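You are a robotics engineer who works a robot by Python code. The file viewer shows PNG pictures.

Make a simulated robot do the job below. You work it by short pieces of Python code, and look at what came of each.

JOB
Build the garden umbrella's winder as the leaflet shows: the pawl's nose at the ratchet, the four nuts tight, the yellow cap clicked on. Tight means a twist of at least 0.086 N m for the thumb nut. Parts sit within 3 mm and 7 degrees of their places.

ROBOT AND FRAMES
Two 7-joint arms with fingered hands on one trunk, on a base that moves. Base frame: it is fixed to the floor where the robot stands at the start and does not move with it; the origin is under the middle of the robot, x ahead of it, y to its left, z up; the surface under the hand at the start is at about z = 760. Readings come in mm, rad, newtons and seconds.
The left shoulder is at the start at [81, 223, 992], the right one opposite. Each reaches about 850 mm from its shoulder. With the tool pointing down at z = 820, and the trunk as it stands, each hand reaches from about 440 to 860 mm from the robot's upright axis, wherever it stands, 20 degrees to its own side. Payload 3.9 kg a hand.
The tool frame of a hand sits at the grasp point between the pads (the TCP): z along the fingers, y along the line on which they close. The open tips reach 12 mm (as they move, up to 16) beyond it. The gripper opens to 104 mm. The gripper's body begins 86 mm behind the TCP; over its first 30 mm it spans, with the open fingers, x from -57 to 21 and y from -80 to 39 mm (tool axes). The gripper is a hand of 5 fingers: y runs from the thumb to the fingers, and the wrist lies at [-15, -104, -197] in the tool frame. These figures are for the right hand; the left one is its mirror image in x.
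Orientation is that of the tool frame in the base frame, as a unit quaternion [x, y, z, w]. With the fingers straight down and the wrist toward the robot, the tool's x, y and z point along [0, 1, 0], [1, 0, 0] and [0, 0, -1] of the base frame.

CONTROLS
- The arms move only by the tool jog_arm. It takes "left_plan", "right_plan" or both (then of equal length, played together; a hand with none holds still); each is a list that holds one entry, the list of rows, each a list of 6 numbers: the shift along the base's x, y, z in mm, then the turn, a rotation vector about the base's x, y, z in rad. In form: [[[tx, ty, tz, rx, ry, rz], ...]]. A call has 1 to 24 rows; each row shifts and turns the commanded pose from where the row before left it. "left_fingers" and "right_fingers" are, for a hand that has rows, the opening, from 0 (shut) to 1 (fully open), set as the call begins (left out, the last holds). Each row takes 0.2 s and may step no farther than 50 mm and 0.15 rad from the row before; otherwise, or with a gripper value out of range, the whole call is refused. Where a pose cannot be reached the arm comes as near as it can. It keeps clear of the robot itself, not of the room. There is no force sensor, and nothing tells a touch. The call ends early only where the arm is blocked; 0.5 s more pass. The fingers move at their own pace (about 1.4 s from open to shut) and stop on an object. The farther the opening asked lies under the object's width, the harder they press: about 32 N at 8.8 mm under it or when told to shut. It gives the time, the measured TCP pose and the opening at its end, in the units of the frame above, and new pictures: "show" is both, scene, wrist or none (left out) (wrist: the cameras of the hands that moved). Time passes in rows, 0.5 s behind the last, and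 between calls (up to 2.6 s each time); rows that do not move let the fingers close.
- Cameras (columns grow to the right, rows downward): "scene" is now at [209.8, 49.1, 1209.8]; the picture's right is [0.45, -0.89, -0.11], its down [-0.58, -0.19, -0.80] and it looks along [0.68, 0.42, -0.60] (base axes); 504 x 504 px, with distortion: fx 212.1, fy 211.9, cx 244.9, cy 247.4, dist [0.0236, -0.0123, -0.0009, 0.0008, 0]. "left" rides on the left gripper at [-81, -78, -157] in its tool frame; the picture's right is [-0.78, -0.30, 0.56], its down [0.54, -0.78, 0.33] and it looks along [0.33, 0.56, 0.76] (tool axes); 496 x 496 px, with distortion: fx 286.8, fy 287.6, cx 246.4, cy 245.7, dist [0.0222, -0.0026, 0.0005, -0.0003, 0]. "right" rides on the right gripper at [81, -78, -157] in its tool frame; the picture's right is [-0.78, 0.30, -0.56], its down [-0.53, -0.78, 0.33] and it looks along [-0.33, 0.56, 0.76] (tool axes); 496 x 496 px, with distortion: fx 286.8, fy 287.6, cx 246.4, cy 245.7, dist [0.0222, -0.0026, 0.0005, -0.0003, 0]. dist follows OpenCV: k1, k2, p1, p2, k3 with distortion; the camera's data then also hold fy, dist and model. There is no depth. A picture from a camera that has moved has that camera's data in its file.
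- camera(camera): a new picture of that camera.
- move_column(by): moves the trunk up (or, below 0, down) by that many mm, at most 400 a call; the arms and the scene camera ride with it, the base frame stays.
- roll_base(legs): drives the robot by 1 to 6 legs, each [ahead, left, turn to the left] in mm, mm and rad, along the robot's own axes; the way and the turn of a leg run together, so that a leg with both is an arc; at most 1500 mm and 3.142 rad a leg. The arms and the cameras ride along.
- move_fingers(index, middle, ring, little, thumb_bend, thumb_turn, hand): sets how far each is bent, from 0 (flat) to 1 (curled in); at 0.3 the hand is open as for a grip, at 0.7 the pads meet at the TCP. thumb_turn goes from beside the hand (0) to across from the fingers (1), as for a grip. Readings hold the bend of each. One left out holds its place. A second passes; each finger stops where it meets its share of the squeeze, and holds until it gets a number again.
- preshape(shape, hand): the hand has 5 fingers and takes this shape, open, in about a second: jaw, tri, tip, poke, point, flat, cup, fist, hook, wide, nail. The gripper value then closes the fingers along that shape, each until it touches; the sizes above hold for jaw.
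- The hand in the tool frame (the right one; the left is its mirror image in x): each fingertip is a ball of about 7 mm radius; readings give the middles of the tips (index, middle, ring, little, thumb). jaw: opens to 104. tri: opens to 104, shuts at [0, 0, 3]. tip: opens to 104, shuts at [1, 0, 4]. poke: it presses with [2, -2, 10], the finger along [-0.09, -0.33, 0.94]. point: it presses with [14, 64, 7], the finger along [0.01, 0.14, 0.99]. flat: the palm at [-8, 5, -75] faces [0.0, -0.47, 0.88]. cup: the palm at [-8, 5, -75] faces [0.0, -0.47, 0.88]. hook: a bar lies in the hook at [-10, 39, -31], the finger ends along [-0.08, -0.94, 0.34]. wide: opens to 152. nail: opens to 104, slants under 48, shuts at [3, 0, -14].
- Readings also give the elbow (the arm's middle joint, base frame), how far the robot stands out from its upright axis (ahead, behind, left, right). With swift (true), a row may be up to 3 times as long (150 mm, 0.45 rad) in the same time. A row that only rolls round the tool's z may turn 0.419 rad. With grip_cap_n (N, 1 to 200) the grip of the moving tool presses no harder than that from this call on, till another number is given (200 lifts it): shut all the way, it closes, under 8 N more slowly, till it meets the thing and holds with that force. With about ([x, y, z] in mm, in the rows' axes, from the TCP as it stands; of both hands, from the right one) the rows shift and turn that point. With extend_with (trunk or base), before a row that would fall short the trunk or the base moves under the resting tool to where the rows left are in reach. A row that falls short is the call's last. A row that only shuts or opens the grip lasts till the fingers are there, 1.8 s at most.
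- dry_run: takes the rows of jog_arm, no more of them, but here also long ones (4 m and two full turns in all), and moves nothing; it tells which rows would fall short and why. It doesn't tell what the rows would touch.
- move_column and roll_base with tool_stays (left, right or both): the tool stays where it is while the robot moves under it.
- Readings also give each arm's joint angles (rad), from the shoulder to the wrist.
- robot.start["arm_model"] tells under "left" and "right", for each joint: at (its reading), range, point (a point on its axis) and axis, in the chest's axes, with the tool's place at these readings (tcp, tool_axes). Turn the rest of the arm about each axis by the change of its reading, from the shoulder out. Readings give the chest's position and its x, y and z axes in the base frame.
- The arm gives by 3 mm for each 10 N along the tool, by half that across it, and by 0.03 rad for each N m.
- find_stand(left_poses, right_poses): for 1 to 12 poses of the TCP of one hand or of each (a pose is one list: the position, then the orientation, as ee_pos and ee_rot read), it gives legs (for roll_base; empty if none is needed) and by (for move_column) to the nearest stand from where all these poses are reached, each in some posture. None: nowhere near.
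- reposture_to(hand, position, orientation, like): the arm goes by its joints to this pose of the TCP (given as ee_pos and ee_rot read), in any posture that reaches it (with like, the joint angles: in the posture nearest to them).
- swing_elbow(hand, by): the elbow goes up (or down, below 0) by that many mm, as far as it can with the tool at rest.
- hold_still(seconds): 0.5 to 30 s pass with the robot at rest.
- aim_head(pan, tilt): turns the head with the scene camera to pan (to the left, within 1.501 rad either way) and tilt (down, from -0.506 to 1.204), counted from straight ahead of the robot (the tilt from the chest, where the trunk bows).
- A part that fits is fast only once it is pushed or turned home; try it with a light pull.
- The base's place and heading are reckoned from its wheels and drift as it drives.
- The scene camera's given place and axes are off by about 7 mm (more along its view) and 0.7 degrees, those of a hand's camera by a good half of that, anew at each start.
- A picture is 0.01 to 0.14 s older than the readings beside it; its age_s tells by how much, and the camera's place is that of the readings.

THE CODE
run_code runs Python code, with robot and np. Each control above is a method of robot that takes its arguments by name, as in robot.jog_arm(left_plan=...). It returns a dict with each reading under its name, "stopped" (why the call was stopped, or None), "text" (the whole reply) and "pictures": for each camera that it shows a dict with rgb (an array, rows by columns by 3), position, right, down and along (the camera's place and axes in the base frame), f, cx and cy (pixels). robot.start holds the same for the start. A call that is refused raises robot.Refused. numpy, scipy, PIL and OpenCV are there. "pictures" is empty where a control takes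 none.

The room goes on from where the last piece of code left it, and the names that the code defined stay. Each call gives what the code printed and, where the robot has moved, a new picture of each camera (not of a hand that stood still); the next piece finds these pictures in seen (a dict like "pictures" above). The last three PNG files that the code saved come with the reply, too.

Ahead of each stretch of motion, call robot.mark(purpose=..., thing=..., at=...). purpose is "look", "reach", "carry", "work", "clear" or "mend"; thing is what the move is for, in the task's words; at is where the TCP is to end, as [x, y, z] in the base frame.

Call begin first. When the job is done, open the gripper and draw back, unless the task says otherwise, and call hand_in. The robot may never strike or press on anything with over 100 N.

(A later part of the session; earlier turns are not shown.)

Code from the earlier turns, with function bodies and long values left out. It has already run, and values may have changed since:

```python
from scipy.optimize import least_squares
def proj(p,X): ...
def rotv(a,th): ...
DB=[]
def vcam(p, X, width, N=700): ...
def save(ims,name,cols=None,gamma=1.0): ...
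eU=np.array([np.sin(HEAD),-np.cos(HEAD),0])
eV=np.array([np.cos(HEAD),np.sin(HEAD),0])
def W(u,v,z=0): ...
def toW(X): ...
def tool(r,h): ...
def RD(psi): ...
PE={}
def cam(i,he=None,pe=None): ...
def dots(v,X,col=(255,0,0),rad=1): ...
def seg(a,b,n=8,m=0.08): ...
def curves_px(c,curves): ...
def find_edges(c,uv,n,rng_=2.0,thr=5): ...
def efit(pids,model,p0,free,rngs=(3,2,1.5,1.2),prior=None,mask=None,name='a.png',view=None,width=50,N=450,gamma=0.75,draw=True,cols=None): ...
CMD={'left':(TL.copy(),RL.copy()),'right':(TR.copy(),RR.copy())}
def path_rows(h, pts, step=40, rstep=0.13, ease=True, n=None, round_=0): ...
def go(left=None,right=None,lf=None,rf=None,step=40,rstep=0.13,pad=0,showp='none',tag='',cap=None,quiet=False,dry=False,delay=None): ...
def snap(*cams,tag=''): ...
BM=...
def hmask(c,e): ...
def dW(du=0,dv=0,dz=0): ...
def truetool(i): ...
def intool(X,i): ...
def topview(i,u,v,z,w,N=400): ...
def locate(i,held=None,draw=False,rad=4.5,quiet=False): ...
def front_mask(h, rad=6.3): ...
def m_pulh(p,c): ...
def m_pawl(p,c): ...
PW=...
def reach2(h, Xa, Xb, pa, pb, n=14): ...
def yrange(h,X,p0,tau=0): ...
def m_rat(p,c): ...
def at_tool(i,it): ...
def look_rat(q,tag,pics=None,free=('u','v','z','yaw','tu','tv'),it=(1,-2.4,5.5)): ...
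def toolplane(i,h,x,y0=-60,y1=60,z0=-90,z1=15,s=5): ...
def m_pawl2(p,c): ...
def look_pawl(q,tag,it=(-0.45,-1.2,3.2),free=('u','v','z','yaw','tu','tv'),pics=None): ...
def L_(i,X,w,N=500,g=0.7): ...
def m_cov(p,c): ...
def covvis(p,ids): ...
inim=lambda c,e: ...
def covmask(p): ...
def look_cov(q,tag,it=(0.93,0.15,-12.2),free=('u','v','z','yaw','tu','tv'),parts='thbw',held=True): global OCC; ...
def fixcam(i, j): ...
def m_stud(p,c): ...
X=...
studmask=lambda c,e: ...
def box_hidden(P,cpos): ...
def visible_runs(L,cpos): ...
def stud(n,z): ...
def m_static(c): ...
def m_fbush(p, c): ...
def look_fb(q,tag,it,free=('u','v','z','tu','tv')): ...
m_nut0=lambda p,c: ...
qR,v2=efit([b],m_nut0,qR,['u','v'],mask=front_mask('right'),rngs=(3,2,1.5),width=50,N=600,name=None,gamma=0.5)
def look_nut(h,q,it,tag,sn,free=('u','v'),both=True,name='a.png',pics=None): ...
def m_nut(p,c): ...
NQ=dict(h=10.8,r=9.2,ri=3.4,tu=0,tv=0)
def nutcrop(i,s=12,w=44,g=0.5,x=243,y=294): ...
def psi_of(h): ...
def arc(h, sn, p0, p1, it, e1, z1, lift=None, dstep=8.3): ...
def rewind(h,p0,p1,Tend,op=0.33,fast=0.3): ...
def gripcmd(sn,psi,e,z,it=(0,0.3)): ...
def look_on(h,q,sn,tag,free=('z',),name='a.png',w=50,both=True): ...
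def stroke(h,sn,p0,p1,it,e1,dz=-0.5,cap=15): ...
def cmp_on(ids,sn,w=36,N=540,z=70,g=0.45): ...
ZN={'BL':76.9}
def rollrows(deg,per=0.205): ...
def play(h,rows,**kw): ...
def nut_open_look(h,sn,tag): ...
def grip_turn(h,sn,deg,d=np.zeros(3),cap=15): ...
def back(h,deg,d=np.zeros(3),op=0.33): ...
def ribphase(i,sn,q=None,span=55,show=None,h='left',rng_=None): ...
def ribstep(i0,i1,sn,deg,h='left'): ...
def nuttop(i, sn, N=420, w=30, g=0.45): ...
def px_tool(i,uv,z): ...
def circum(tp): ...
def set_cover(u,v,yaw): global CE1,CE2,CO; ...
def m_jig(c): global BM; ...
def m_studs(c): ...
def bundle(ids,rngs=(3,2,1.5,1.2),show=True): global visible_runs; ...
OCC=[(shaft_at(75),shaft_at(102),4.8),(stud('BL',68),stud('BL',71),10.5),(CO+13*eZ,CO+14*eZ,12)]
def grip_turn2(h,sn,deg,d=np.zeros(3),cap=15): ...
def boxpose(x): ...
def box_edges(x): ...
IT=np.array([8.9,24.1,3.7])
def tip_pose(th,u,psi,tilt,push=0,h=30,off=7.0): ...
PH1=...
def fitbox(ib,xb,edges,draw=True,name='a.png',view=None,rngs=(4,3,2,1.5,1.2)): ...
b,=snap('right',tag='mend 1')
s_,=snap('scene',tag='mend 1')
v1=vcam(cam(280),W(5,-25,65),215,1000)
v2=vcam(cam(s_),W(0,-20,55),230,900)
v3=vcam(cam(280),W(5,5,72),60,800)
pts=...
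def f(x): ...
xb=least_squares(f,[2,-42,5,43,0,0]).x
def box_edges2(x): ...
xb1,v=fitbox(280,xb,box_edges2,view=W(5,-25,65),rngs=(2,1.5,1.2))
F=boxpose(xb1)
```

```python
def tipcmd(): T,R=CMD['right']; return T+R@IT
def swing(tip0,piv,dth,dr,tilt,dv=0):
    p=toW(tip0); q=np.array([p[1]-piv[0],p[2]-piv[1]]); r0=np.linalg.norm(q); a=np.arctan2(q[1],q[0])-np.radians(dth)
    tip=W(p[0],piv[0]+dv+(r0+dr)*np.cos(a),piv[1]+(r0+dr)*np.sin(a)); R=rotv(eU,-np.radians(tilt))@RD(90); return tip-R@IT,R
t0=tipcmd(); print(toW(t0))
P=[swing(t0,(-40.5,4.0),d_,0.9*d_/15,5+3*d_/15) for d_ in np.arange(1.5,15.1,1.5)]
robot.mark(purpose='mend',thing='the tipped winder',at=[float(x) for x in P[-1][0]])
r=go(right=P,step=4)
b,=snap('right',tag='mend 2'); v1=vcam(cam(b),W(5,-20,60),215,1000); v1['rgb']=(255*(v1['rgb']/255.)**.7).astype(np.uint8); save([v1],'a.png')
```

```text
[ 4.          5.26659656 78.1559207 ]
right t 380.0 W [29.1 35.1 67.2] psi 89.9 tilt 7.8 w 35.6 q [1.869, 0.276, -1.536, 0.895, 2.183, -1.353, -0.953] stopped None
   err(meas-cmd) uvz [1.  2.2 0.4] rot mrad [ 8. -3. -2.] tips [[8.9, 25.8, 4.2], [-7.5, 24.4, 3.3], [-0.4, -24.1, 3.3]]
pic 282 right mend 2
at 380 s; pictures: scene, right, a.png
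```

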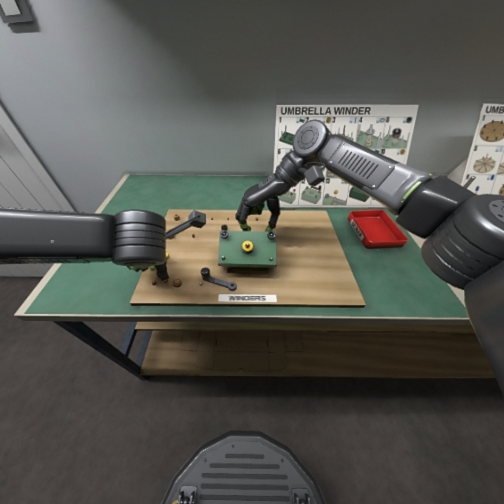

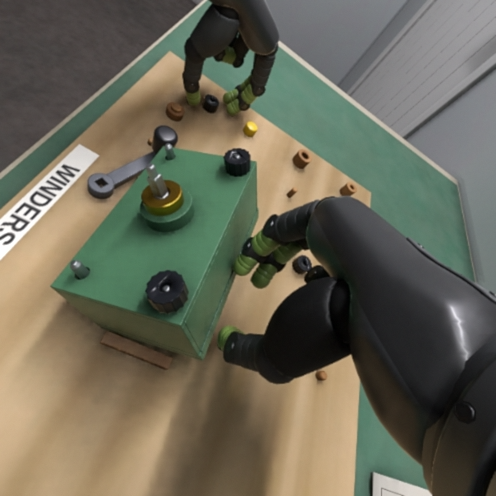

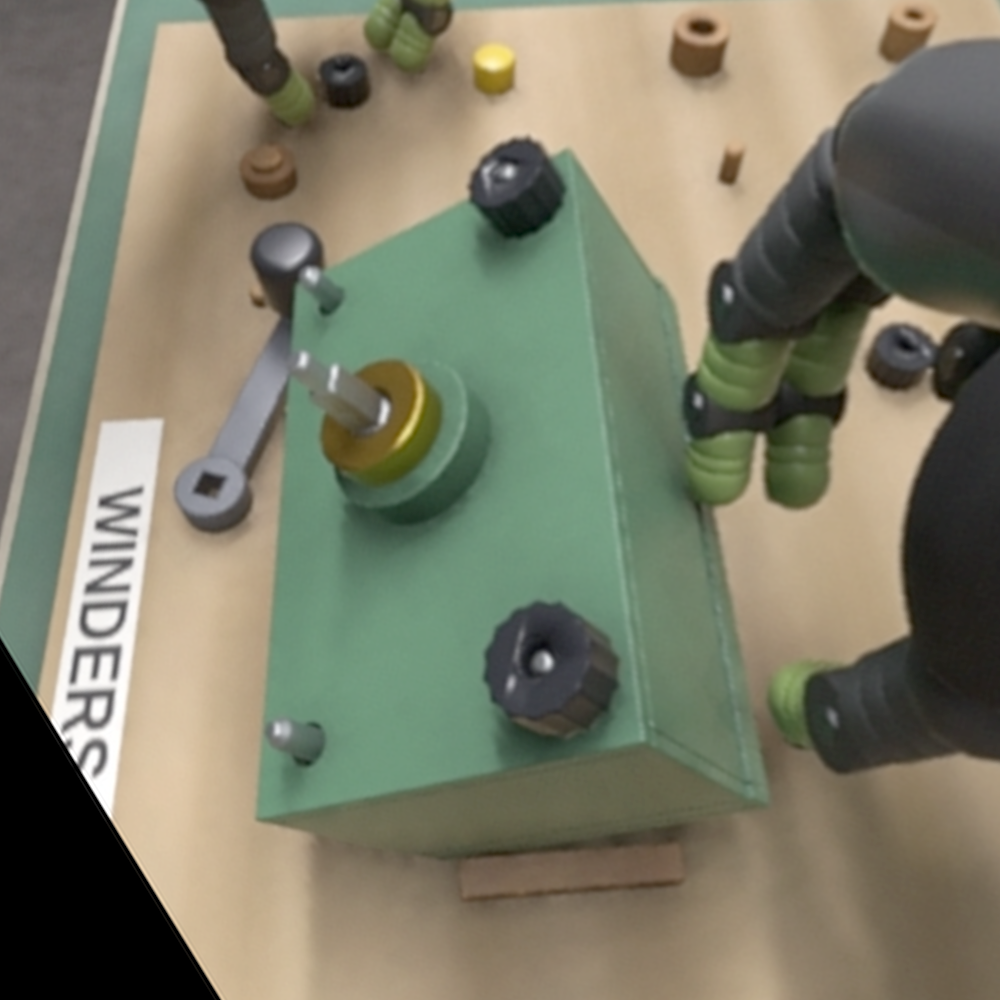

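```python
def clickfit(v1,pts,x0):
    def f(x):
        F=boxpose(x); return np.r_[np.concatenate([proj(v1,F(*p)[None])[0]-q for p,q in pts])/2,(x[0]-2)/2.0,(x[2]-5)/1.5,x[5]/0.5]
    xb=least_squares(f,x0).x; print(xb.round(2),f(xb).round(1)); return xb
pts=[((65.9,38.9,63.9),(649,742)),((65.9,-38.9,63.9),(258,819)),((65.7,38.8,5),(769,802)),((-65.9,38.9,63.9),(569,150)),((-65.7,38.8,5),(668,290)),((65.7,-38.8,5),(440,858))]
xb=clickfit(v1,pts,[2,-40,5,28,0,0])
def box_edges3(x):
    F=boxpose(x); A,B,Z=65.9,38.9,63.9
    return [seg(F(A,B,Z),F(A,-B,Z),24,.05),seg(F(A,-B,Z),F(A,-B,10),14,.05),seg(F(65.7,38.8,5),F(65.7,-10,5),14,.08),seg(F(65.7,38.8,5),F(15,38.8,5),12,.05),seg(F(-65.7,38.8,5),F(-35,38.8,5),8,.05),seg(F(A,-B,Z),F(-A,-B,Z),30,.05),seg(F(-A,-B,Z),F(-A,5,Z),12,.05),seg(F(-A,B,Z),F(-A,B,18),14,.05)]
xb2,v=fitbox(b,xb,box_edges3,view=W(5,-20,55),rngs=(2,1.5,1.2)); save([v],'a.png')
```

```text
[  1.97 -37.28   4.94  31.08  -0.6    0.4 ] [-0.2 -0.8  1.2  1.2 -1.3  0.2 -0.6 -3.   0.8  3.2  0.1 -0.2 -0.  -0.
  0.8]
box [  2.06 -39.74   5.14  30.26  -0.71  -0.17] pe [-1.4  0.2 -0.   0.2  0.1 -0.7]
tips off wall, below top [(7.6, -40.0), (21.1, -49.5), (15.7, -45.8)] index [ 2.8 24.4 64.4]
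at 380 s; pictures: a.png
```

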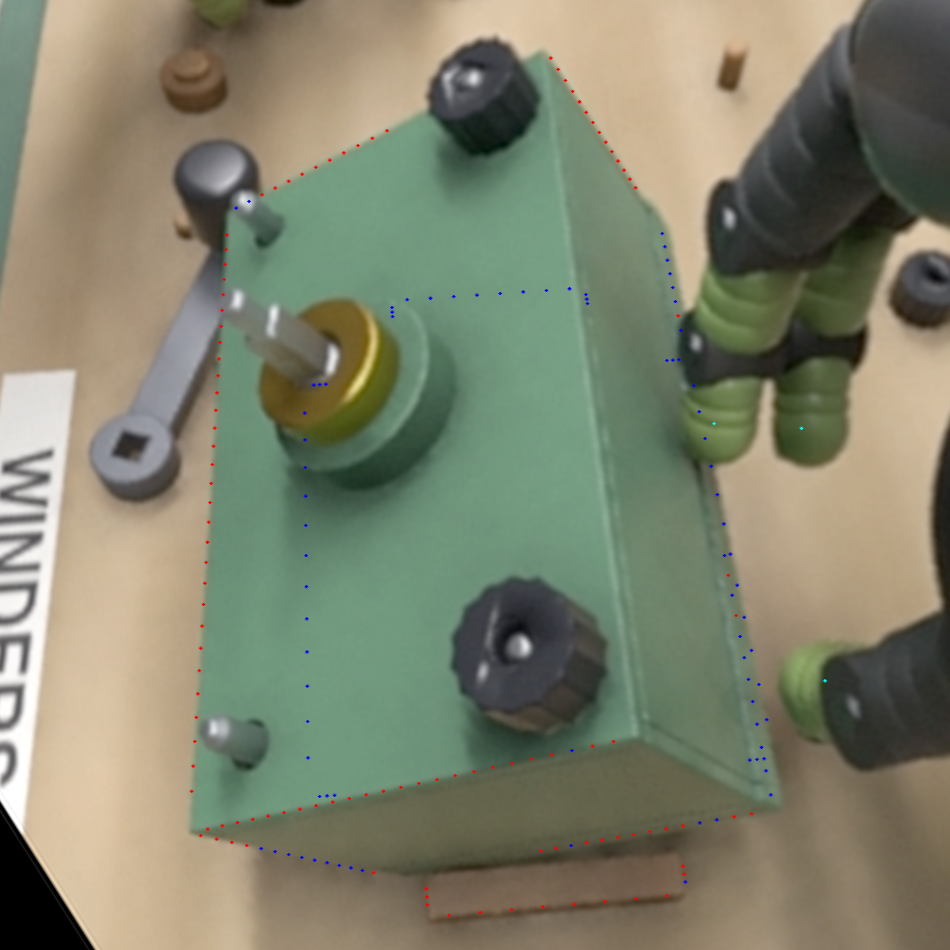

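```python
t0=tipcmd(); print(toW(t0))
P=[swing(t0,(-40.5,4.0),d_,0,8+4*d_/17,dv=-9*np.clip((d_-3)/13,0,1)) for d_ in np.linspace(17/12,17,12)]
robot.mark(purpose='mend',thing='the tipped winder',at=[float(x) for x in P[-1][0]])
r=go(right=P,step=4)
b,=snap('right',tag='mend 3'); v1=vcam(cam(b),W(5,-15,50),215,1000); v1['rgb']=(255*(v1['rgb']/255.)**.7).astype(np.uint8); save([v1],'a.png')
```

```text
[ 4.         23.55489856 64.40129989]
right t 382.8 W [28.7 40.7 42.5] psi 89.9 tilt 11.5 w 34.8 q [1.822, 0.197, -1.525, 0.724, 2.192, -1.424, -1.016] stopped None
   err(meas-cmd) uvz [ 0.6  1.8 -2.3] rot mrad [ 5. -8. -2.] tips [[8.0, 23.7, 3.5], [-7.5, 24.4, 3.3], [-0.4, -24.1, 3.3]]
pic 283 right mend 3
at 383 s; pictures: scene, right, a.png
```

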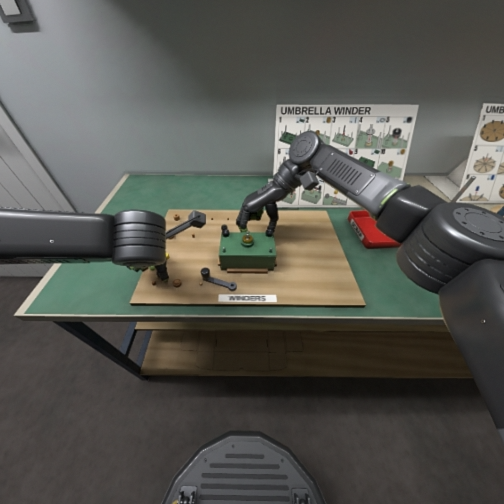

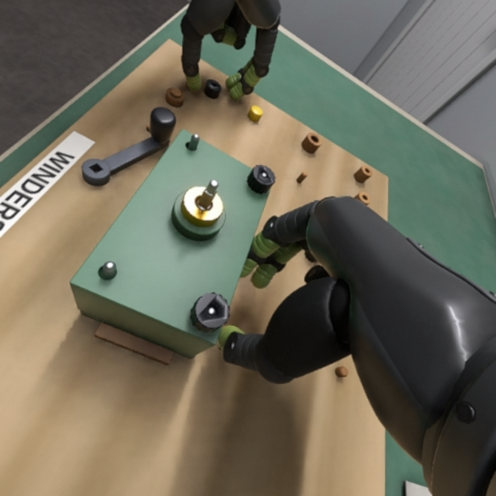

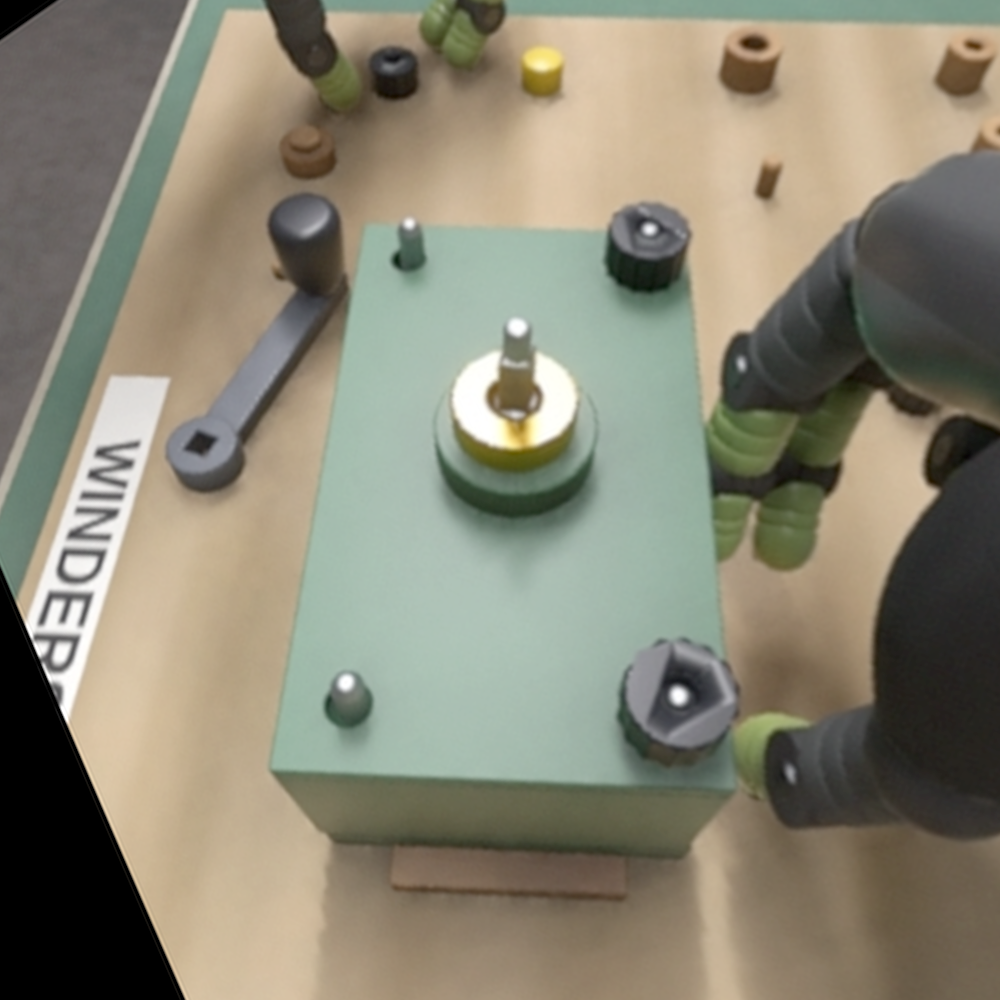

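```python
pts=[((65.9,38.9,63.9),(735,789)),((65.9,-38.9,63.9),(272,770)),((65.7,38.8,5),(687,857)),((-65.9,-38.9,63.9),(365,225)),((65.7,-38.8,5),(330,841)),((0,0,100.5),(517,327))]
xb=clickfit(v1,pts,[2,-49,5,3,0,0])
def box_edges4(x):
    F=boxpose(x); A,B,Z=65.9,38.9,63.9
    return [seg(F(A,B,Z),F(A,-B,Z),24,.05),seg(F(A,-B,Z),F(A,-B,16),14,.05),seg(F(A,B,Z),F(A,B,16),14,.05),seg(F(A,-B,Z),F(-A,-B,Z),30,.05),seg(F(-A,-B,Z),F(-A,15,Z),12,.05),seg(F(-45,B,Z),F(45,B,Z),20,.05)]
xb3,v=fitbox(b,xb,box_edges4,view=W(5,-15,50),rngs=(2,1.5,1.2)); 
s_,=snap('scene',tag='mend 3'); v2=vcam(cam(s_),W(0,-20,35),200,950)
save([v,v2],'a.png')
```

```text
[  2.27 -49.44   4.27   1.08   0.35  -0.1 ] [ 2.1 -0.1 -1.2 -0.2 -1.8 -0.3  0.6 -0.1  1.1 -0.  -0.8  0.6  0.1 -0.5
 -0.2]
box [ 1.760e+00 -5.119e+01  5.110e+00 -4.700e-01  5.200e-01  1.000e-02] pe [-0.3  0.4  0.  -0.1  0.1 -0.6]
tips off wall, below top [(5.1, -22.6), (20.4, -25.3), (12.9, -24.1)] index [ 4.5 31.9 40.8]
pic 284 scene mend 3
at 383 s; pictures: a.png
```

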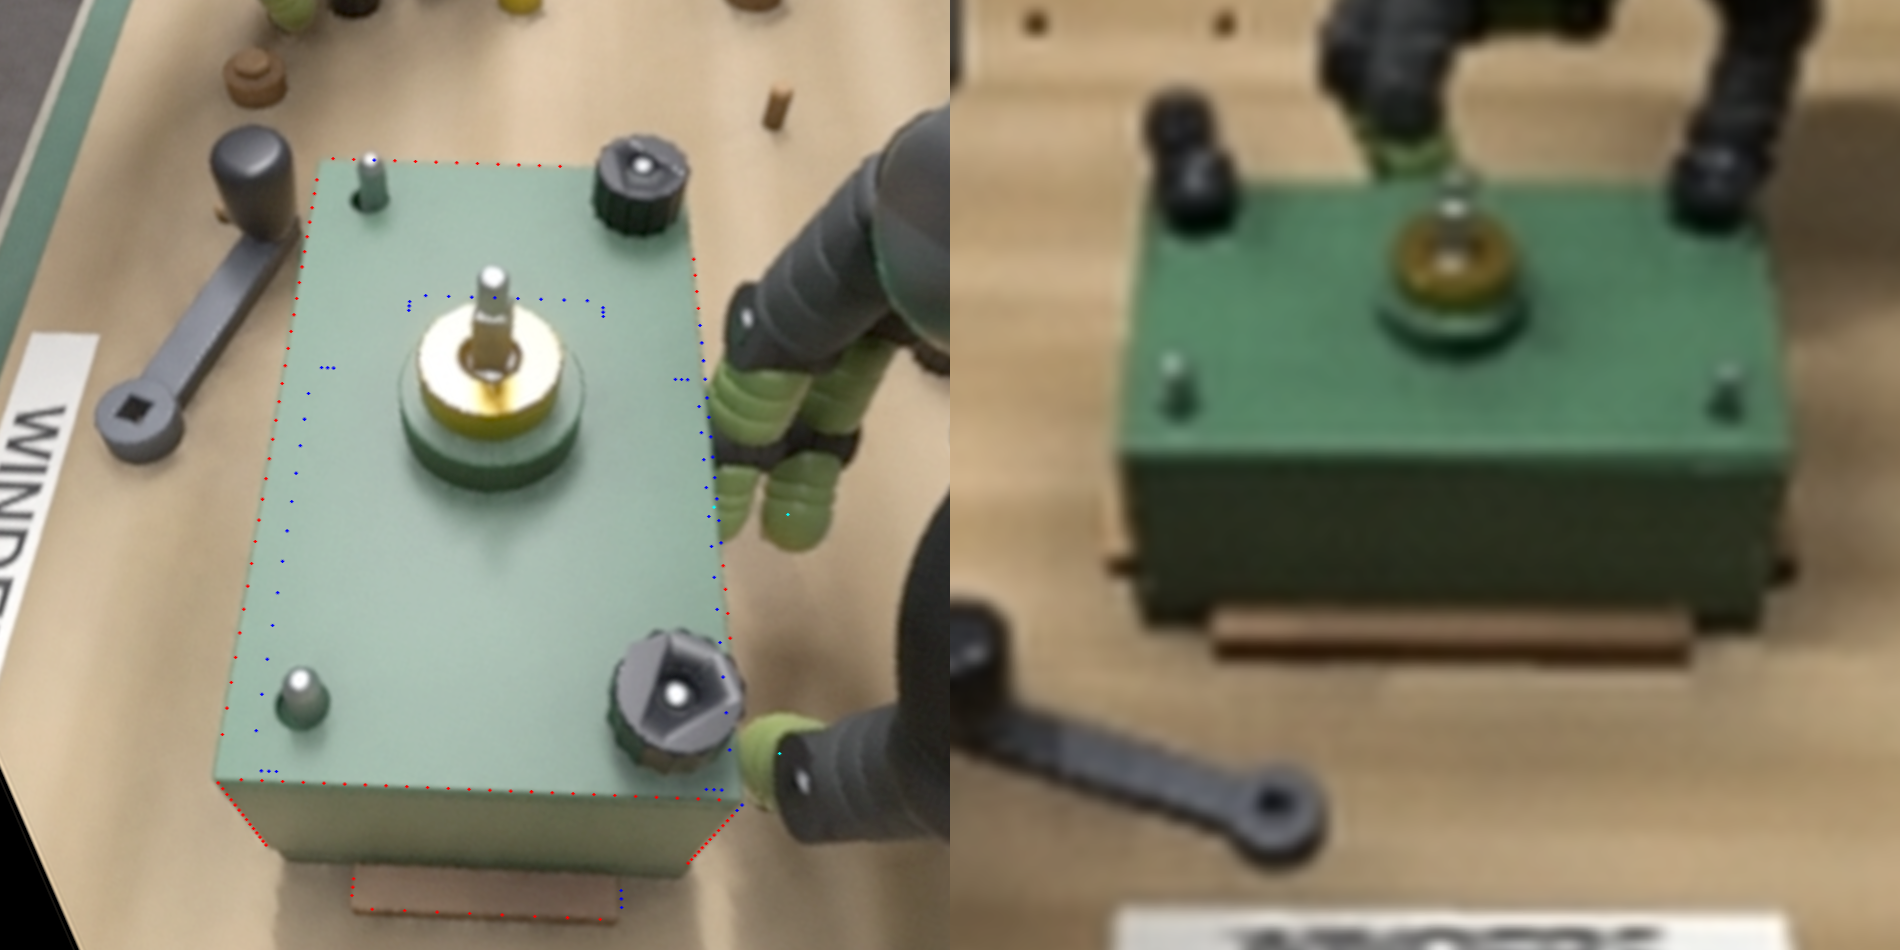

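```python
print([(i,p['cam'][0],p.get('tag')) for i,p in enumerate(DB) if i>150 and p.get('tag')])
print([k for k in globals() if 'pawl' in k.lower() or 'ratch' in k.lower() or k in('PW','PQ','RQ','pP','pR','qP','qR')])
```

```text
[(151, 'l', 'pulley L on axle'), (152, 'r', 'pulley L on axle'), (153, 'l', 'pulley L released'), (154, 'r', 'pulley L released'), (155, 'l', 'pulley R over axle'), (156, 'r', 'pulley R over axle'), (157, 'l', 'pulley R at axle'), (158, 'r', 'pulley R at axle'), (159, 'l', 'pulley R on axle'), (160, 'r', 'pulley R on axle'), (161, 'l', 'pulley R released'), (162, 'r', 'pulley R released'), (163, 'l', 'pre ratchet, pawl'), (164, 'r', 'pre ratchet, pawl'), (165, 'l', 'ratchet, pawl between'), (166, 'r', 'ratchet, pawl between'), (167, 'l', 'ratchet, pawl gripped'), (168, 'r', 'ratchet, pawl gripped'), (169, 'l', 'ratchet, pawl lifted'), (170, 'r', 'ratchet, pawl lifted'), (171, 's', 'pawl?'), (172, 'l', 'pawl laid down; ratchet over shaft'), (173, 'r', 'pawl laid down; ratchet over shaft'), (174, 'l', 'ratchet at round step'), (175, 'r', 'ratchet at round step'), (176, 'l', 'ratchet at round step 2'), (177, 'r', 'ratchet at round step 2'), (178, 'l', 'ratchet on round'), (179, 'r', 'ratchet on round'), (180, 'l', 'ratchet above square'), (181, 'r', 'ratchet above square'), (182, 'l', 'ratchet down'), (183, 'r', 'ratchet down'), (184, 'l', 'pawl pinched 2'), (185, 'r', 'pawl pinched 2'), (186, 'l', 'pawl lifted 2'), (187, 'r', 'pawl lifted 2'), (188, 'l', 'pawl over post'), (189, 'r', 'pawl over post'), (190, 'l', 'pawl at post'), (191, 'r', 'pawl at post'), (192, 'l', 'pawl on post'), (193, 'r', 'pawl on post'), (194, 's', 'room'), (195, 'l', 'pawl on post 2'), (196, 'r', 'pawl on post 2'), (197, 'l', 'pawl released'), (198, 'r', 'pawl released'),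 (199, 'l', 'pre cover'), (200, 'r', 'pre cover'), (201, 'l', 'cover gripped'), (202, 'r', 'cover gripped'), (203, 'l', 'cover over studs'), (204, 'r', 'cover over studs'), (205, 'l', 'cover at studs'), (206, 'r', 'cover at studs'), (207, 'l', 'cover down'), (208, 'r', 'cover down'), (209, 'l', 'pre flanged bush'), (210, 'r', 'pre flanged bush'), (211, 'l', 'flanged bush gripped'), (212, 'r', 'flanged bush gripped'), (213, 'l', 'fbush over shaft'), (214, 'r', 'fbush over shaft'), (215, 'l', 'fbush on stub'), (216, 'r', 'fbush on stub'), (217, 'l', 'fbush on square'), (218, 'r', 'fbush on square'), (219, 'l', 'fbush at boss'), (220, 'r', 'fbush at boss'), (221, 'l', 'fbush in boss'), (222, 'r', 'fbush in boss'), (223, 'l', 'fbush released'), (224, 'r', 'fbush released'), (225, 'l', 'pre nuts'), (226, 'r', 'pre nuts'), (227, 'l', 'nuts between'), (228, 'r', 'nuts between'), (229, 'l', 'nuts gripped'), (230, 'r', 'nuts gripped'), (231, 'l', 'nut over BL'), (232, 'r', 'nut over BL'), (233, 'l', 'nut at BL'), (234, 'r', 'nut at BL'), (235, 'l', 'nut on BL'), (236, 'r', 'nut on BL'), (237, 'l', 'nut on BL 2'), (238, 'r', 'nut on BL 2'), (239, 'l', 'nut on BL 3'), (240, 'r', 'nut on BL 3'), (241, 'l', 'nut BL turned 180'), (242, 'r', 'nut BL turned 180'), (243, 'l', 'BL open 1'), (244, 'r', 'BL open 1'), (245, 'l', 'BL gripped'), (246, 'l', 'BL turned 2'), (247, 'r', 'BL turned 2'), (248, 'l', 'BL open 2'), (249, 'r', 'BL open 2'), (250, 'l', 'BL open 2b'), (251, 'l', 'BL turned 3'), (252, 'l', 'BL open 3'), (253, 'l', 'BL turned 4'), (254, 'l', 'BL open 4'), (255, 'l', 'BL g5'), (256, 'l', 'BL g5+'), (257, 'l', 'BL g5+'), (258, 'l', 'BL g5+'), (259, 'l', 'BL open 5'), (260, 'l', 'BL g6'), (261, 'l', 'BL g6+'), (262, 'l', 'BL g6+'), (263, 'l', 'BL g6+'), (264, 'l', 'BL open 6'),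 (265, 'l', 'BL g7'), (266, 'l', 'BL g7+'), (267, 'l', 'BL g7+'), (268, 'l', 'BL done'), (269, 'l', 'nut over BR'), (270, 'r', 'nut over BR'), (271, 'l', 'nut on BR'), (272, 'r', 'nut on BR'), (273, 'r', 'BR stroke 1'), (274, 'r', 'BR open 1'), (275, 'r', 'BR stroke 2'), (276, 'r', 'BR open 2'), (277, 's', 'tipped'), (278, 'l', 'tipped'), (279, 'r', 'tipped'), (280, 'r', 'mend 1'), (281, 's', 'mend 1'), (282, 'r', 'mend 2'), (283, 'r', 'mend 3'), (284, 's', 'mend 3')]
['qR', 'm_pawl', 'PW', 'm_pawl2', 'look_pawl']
at 383 s; pictures: none, as the robot has not moved
```

```python
print(PW,qR)
ims=[]
for i in (197,198,199,200):
    im=topview(i,22,-6,55,80,480); ims.append((255*(im/255.)**.7).astype(np.uint8))
vs=[]
for i in (197,198,199,200):
    v=vcam(cam(i),W(22,-6,52),90,480); vs.append((255*(v['rgb']/255.)**.7).astype(np.uint8))
save(ims+vs,'a.png',4)
```

```text
{'u': np.float64(-147.47319094727456), 'v': np.float64(-0.9132595259402456), 'z': np.float64(10.994328834327911), 'yaw': np.float64(-27.408094180286525), 'r': np.float64(7.911393662588296), 'ri': np.float64(4.359478675035142), 'L': np.float64(21.819255428307713), 'k': np.float64(0.2469336157368556), 'h': np.float64(7.264823166657735), 'bot': {147: [-1, (-75, -45)], 149: [-1, (-75, -45)], 151: [-1, (-75, -45)], 140: [-1, (-70, -45)], 9: [-1], 143: [(-160, -60)]}} {'u': np.float64(170.45563233653567), 'v': np.float64(37.26031374992052), 'z': 15.7, 'r': 9.25, 'ri': 3.4}
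at 383 s; pictures: a.png
```

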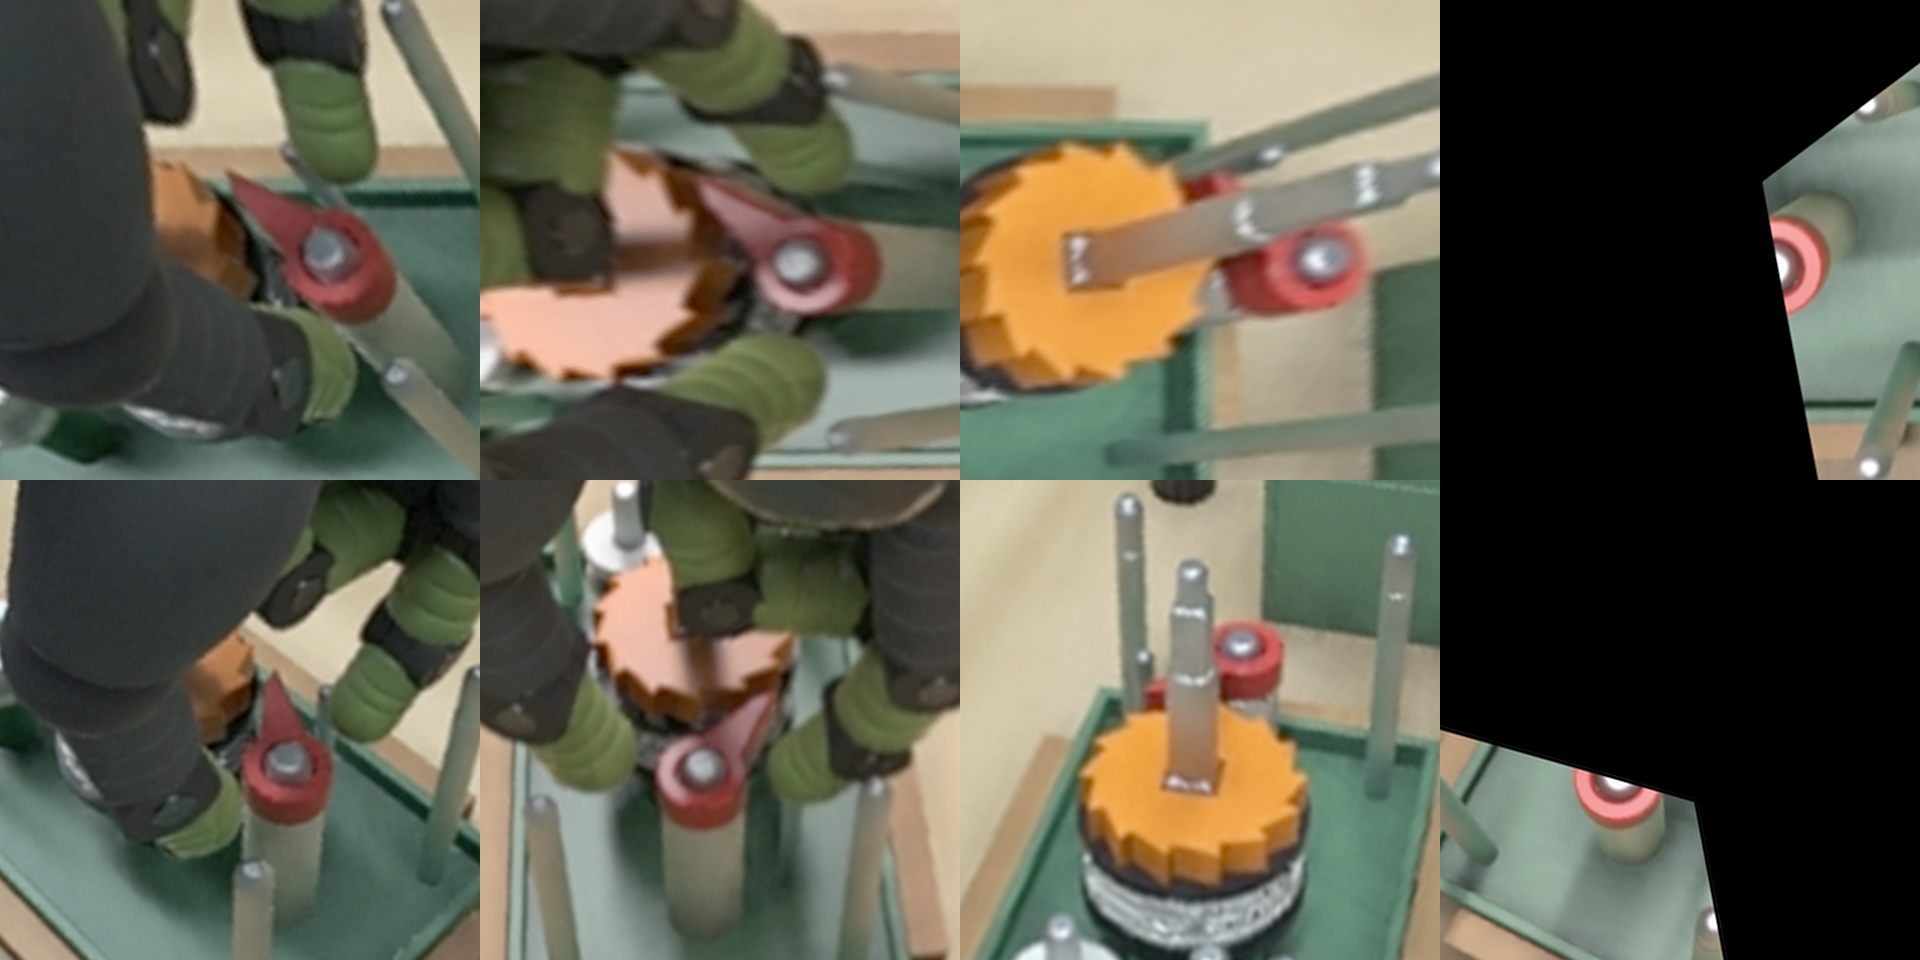

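```python
for i in (199,201,202,203,204,205,206,207,208,264,265,266,267,268):
    rd=DB[i]['read']; h=DB[i]['cam']; T,R=tool(rd,h)
    print(i,h,'t',rd['t'],toW(T).round(1),'psi %.0f'%np.degrees(np.arctan2(-(R[:,1]@eU),R[:,1]@eV)),rd[h+'_shape'],rd[h+'_gripper_width'],[rd[h+'_fingertips'][j] for j in (0,1,2,3,4)])
save([DB[i]['rgb'] for i in (201,202,203,204,205,206,207,208)],'a.png',4)
```

```text
199 left t 230.2 [-150.1   46.3   96.7] psi -68 tip 26.7 [[-0.4, 19.2, 3.4], [7.9, -2.9, -47.4], [25.6, -7.5, -55.4], [35.9, -8.5, -62.0], [-0.5, -20.2, 2.6]]
201 left t 233.1 [-149.8   46.4   97.2] psi -68 tip 26.7 [[-0.4, 19.2, 3.4], [7.9, -2.9, -47.4], [25.6, -7.5, -55.4], [35.9, -8.5, -62.0], [-0.5, -20.2, 2.6]]
202 right t 233.1 [152.8 -64.8  40.6] psi -89 tri 81.5 [[7.7, 44.9, 6.4], [-8.9, 43.8, 4.3], [-25.7, -6.9, -58.6], [-35.8, -9.0, -64.7], [-0.2, -44.0, 3.3]]
203 left t 237.7 [-149.8   46.4   97. ] psi -68 tip 26.7 [[-0.4, 19.2, 3.4], [7.9, -2.9, -47.4], [25.6, -7.5, -55.4], [35.9, -8.5, -62.0], [-0.5, -20.2, 2.6]]
204 right t 237.7 [  5.5  -8.4 113.2] psi 1 tri 79.3 [[9.6, 43.8, 5.3], [-8.4, 43.0, 3.9], [-25.1, -4.0, -64.5], [-37.6, -6.0, -70.6], [-0.2, -44.0, 3.3]]
205 left t 239.4 [-149.6   46.2   97.2] psi -68 tip 26.7 [[-0.4, 19.2, 3.4], [7.9, -2.9, -47.4], [25.6, -7.5, -55.4], [35.9, -8.5, -62.0], [-0.5, -20.2, 2.6]]
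206 right t 239.4 [ 4.6 -8.8 69.2] psi 1 tri 79.5 [[9.6, 43.8, 5.3], [-8.4, 43.0, 3.9], [-25.1, -4.0, -64.5], [-37.6, -6.0, -70.6], [-0.2, -44.0, 3.3]]
207 left t 241.1 [-149.7   46.1   97.1] psi -68 tip 26.7 [[-0.4, 19.2, 3.4], [7.9, -2.9, -47.4], [25.6, -7.5, -55.4], [35.9, -8.5, -62.0], [-0.5, -20.2, 2.6]]
208 right t 241.1 [  4.2 -10.7  52.6] psi 1 tri 79.4 [[8.0, 43.6, 5.7], [-8.4, 44.0, 3.8], [-25.1, -4.0, -64.5], [-37.6, -6.0, -70.6], [-1.2, -44.4, 3.8]]
264 left t 342.9 [-50.9  18.3  76.9] psi 40 tri 34.2 [[-8.5, 24.6, 4.4], [9.2, 24.4, 3.7], [25.1, -6.8, -54.3], [36.7, -8.1, -62.0], [-0.1, -25.2, 2.9]]
265 left t 344.2 [-51.   17.   78.2] psi 40 tri 11.3 [[-8.8, 11.6, 3.9], [9.6, 11.5, 3.6], [25.1, -6.8, -54.3], [36.7, -8.1, -62.0], [-0.2, -14.9, 2.9]]
266 left t 345.5 [-52.2  16.4  76. ] psi 18 tri 11.2 [[-8.8, 11.6, 3.9], [8.8, 9.2, 2.4], [25.3, -5.7, -65.2], [36.4, -5.8, -69.8], [-4.6, -12.3, 2.0]]
267 left t 346.6 [-52.   16.5  75.6] psi -4 tri 11.2 [[-7.8, 12.3, 4.1], [11.5, 9.2, 3.0], [26.2, -3.5, -65.3], [36.8, -6.5, -70.6], [-5.1, -11.4, 2.2]]
268 left t 348.4 [-50.5  17.5  78.1] psi -4 tri 37.4 [[-8.4, 23.3, 4.0], [8.7, 25.9, 3.6], [25.2, -6.0, -56.2], [36.7, -8.4, -62.3], [-1.3, -26.0, 1.5]]
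at 383 s; pictures: a.png
```

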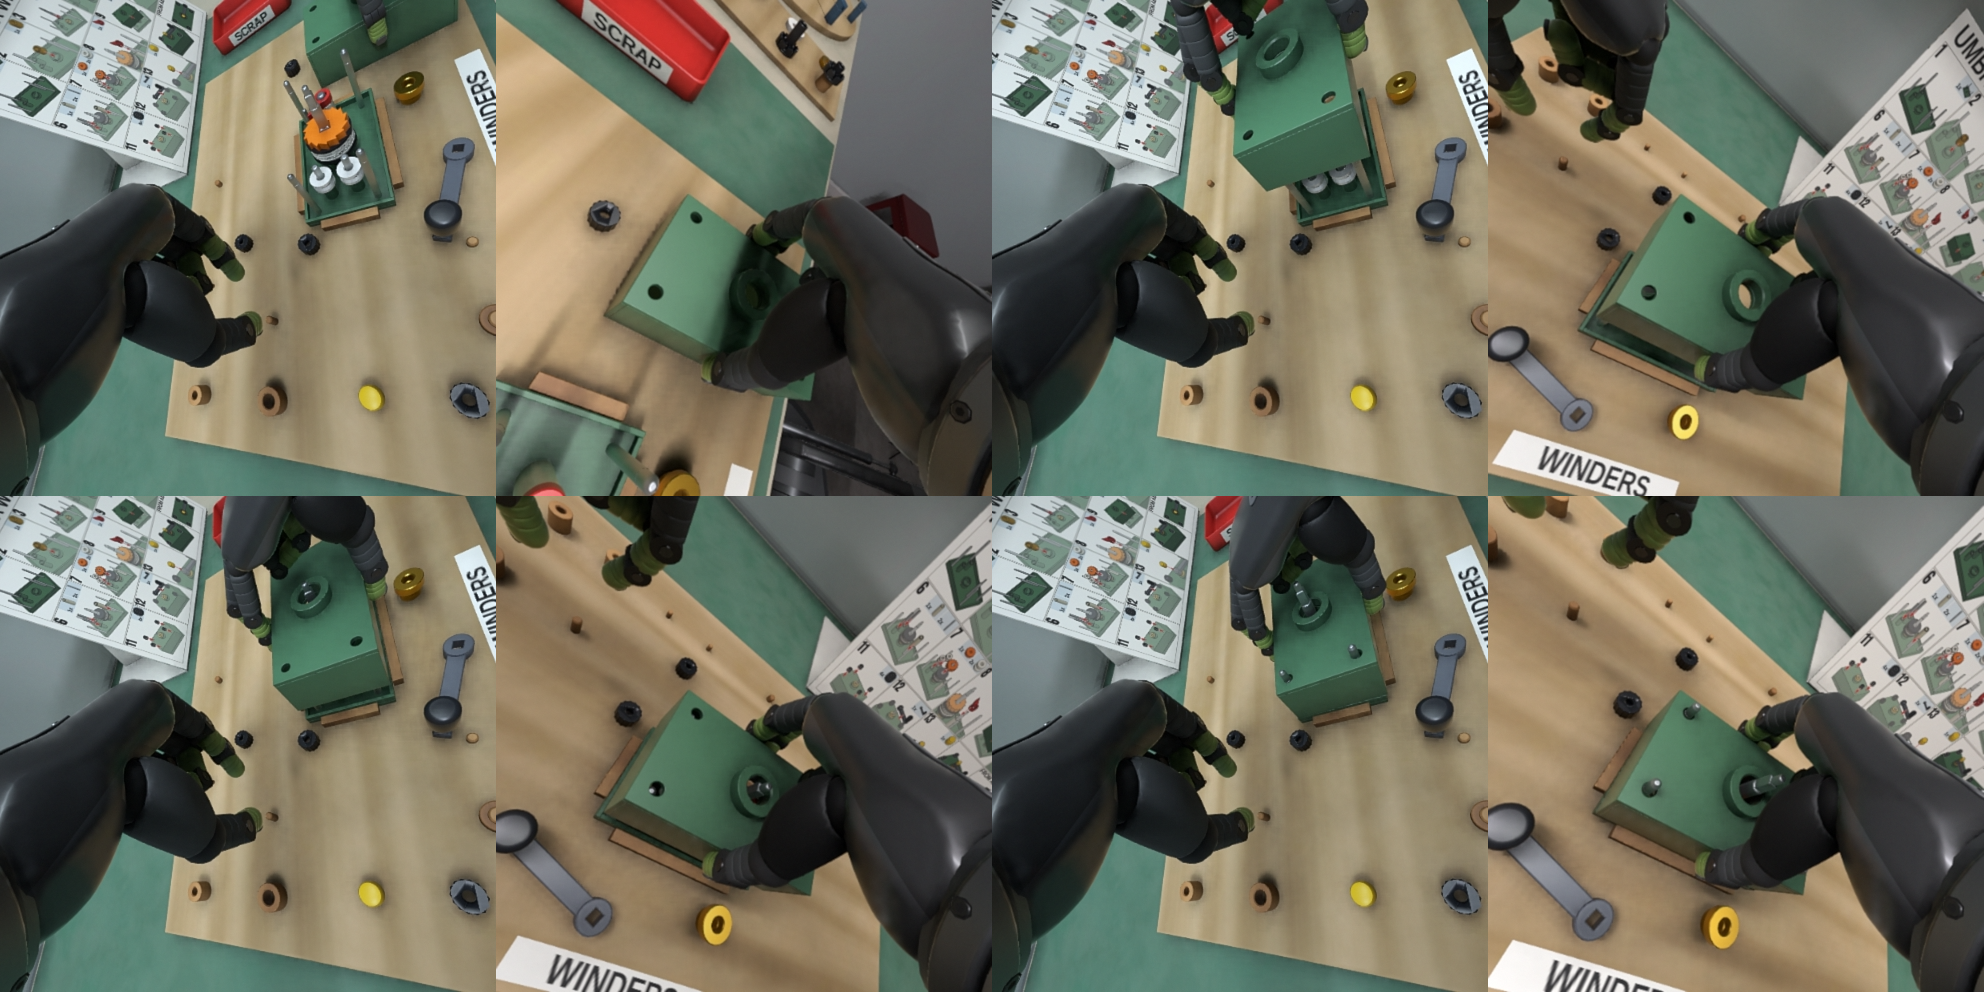

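```python
set_cover(1.76,-12.3,0.5); BM.update(u=2.0,v=-11.1,yaw=0.3)
T0,R0=CMD['right']; S=toW(stud('BR',0))
P=[(T0+dW(0,8,2),None),(W(38,52,85),RD(65)),(W(S[0]-4,S[1]+12,97),RD(10)),(W(S[0]-1,S[1]-1,94),RD(-60)),(W(S[0]-1,S[1]-1,90),RD(-115))]
rows,_=path_rows('right',P,50,0.3); print(len(rows),robot.dry_run(right_plan=[rows])['text'][:200])
robot.mark(purpose='mend',thing='the second thumb nut',at=[float(x) for x in P[-1][0]])
r=go(right=P,step=[4,25,25,25,25],rstep=0.149)
i0,=snap('right',tag='over BR, to undo')
OCC[:]=[(W(2,-11.3,75),W(2,-11.3,102),4.8),(stud('BL',68),stud('BL',71),10.5),(stud('BR',70),stud('BR',73),10.5),(W(1.8,-12,76.9),W(1.8,-12,77.9),12)]
vv=locate(i0,draw=True); save([vv],'a.png')
```

```text
16 every row is in reach
right fingertips at the last pose, as now bent (base frame): [[604.0, 205.0, 853.0], [589.0, 210.0, 854.0], [582.0, 245.0, 912.0], [572.0, 249.0, 919.0], [611.0, 254.0, 854.0]]
right t 390.0 W [54.3 15.6 88.4] psi -115.3 tilt 0.4 w 33.5 q [2.147, -0.248, -2.293, 0.59, 2.107, -2.019, 2.618] stopped None
   err(meas-cmd) uvz [-0.6  0.4 -1.6] rot mrad [-6.  3. -5.] tips [[9.2, 24.1, 4.2], [-7.5, 24.4, 3.3], [1.0, -25.5, 3.6]]
pic 285 right over BR, to undo
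locate 285 right [ 0.  -1.  -0.1  1.5 -2.5  2.9] n 101 score 0.58 med px 0.21
at 390 s; pictures: scene, right, a.png
```

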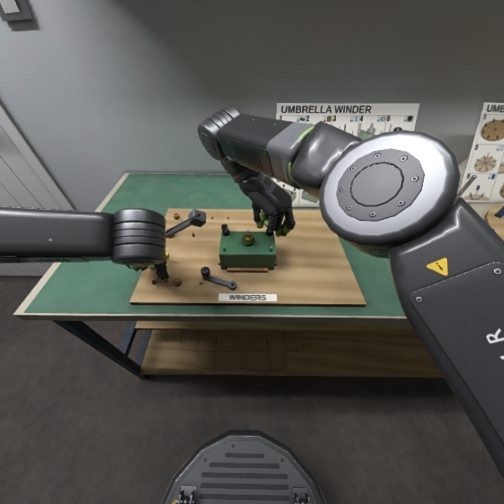

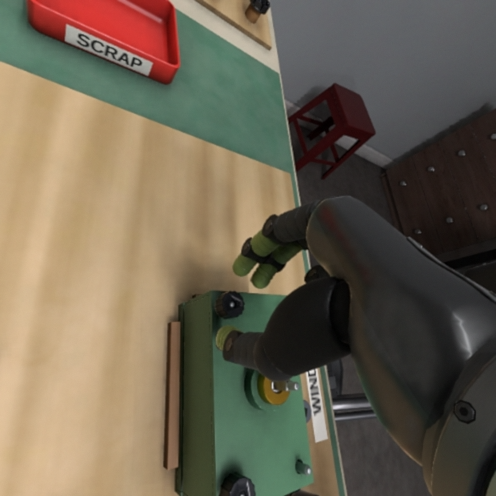

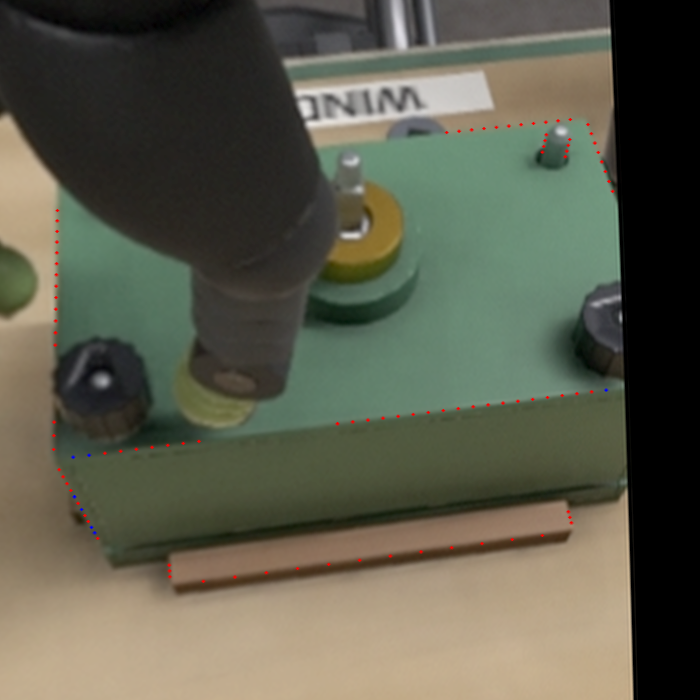

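```python
S=toW(stud('BR',0))
q,vs=efit([i0],m_nut,dict(NQ,u=S[0],v=S[1],z=ZN['BR']),['u','v'],mask=front_mask('right'),rngs=(2.5,1.5,1.2),width=50,N=600,name=None,gamma=0.5)
X=W(q['u'],q['v'],ZN['BR']); T,R=truetool(i0); print(S,intool(X,i0),toW(T),toW(CMD['right'][0]))
v2=vcam(cam(i0),W(10,28,16),110,1200); v2['rgb']=(255*(v2['rgb']/255.)**.5).astype(np.uint8)
save(vs+[v2['rgb'][300:900]],'a.png') if False else save([np.hstack([vs[0]['rgb'],v2['rgb'][300:900]])],'a.png')
```

```text
Traceback (most recent call last):
  File "code247", line 3, in <module>
    q,vs=efit([i0],m_nut,dict(NQ,u=S[0],v=S[1],z=ZN['BR']),['u','v'],mask=front_mask('right'),rngs=(2.5,1.5,1.2),width=50,N=600,name=None,gamma=0.5)
         ~~~~^^^^^^^^^^^^^^^^^^^^^^^^^^^^^^^^^^^^^^^^^^^^^^^^^^^^^^^^^^^^^^^^^^^^^^^^^^^^^^^^^^^^^^^^^^^^^^^^^^^^^^^^^^^^^^^^^^^^^^^^^^^^^^^^^^^^^^^
  File "code21", line 35, in efit
    if mask: w=w*mask(c,e)
                 ~~~~^^^^^
  File "code137", line 9, in m
    tp=tips(c['read'],h); T,R=tool(c['read'],h); caps=[]
TypeError: 'numpy.ndarray' object is not callable
at 390 s; pictures: none, as the robot has not moved
```

```python
import linecache,re
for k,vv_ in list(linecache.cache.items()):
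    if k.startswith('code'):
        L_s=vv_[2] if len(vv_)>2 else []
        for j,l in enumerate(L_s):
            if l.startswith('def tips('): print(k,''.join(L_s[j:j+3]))
defs={}
for k,vv_ in list(linecache.cache.items()):
    if k.startswith('code') and len(vv_)>2:
        for l in vv_[2]:
            m_=re.match(r'def (\w+)\(',l)
            if m_: defs[m_.group(1)]=k
print([(n_,k) for n_,k in defs.items() if not callable(globals().get(n_))])
```

```text
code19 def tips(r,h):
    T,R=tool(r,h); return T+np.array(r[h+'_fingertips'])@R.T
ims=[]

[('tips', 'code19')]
at 390 s; pictures: none, as the robot has not moved
```

```python
def tips(r,h):
    T,R=tool(r,h); return T+np.array(r[h+'_fingertips'])@R.T
S=toW(stud('BR',0))
q,vs=efit([i0],m_nut,dict(NQ,u=S[0],v=S[1],z=ZN['BR']),['u','v'],mask=front_mask('right'),rngs=(2.5,1.5,1.2),width=50,N=600,name=None,gamma=0.5)
X=W(q['u'],q['v'],ZN['BR']); T,R=truetool(i0); print(S,intool(X,i0),toW(T),toW(CMD['right'][0]))
v2=vcam(cam(i0),W(10,28,16),110,1200); v2['rgb']=(255*(v2['rgb']/255.)**.5).astype(np.uint8)
save([np.hstack([vs[0]['rgb'],v2['rgb'][300:900]])],'a.png')
```

```text
u=55.76(0.06) v=16.20(0.08) | med res px 0.21
[55.85788876 16.18237194  0.        ] [ 0.87410573  0.03937261 11.5717701 ] [55.31081392 15.4376297  88.33463589] [54.85788876 15.18237194 90.        ]
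at 390 s; pictures: a.png
```

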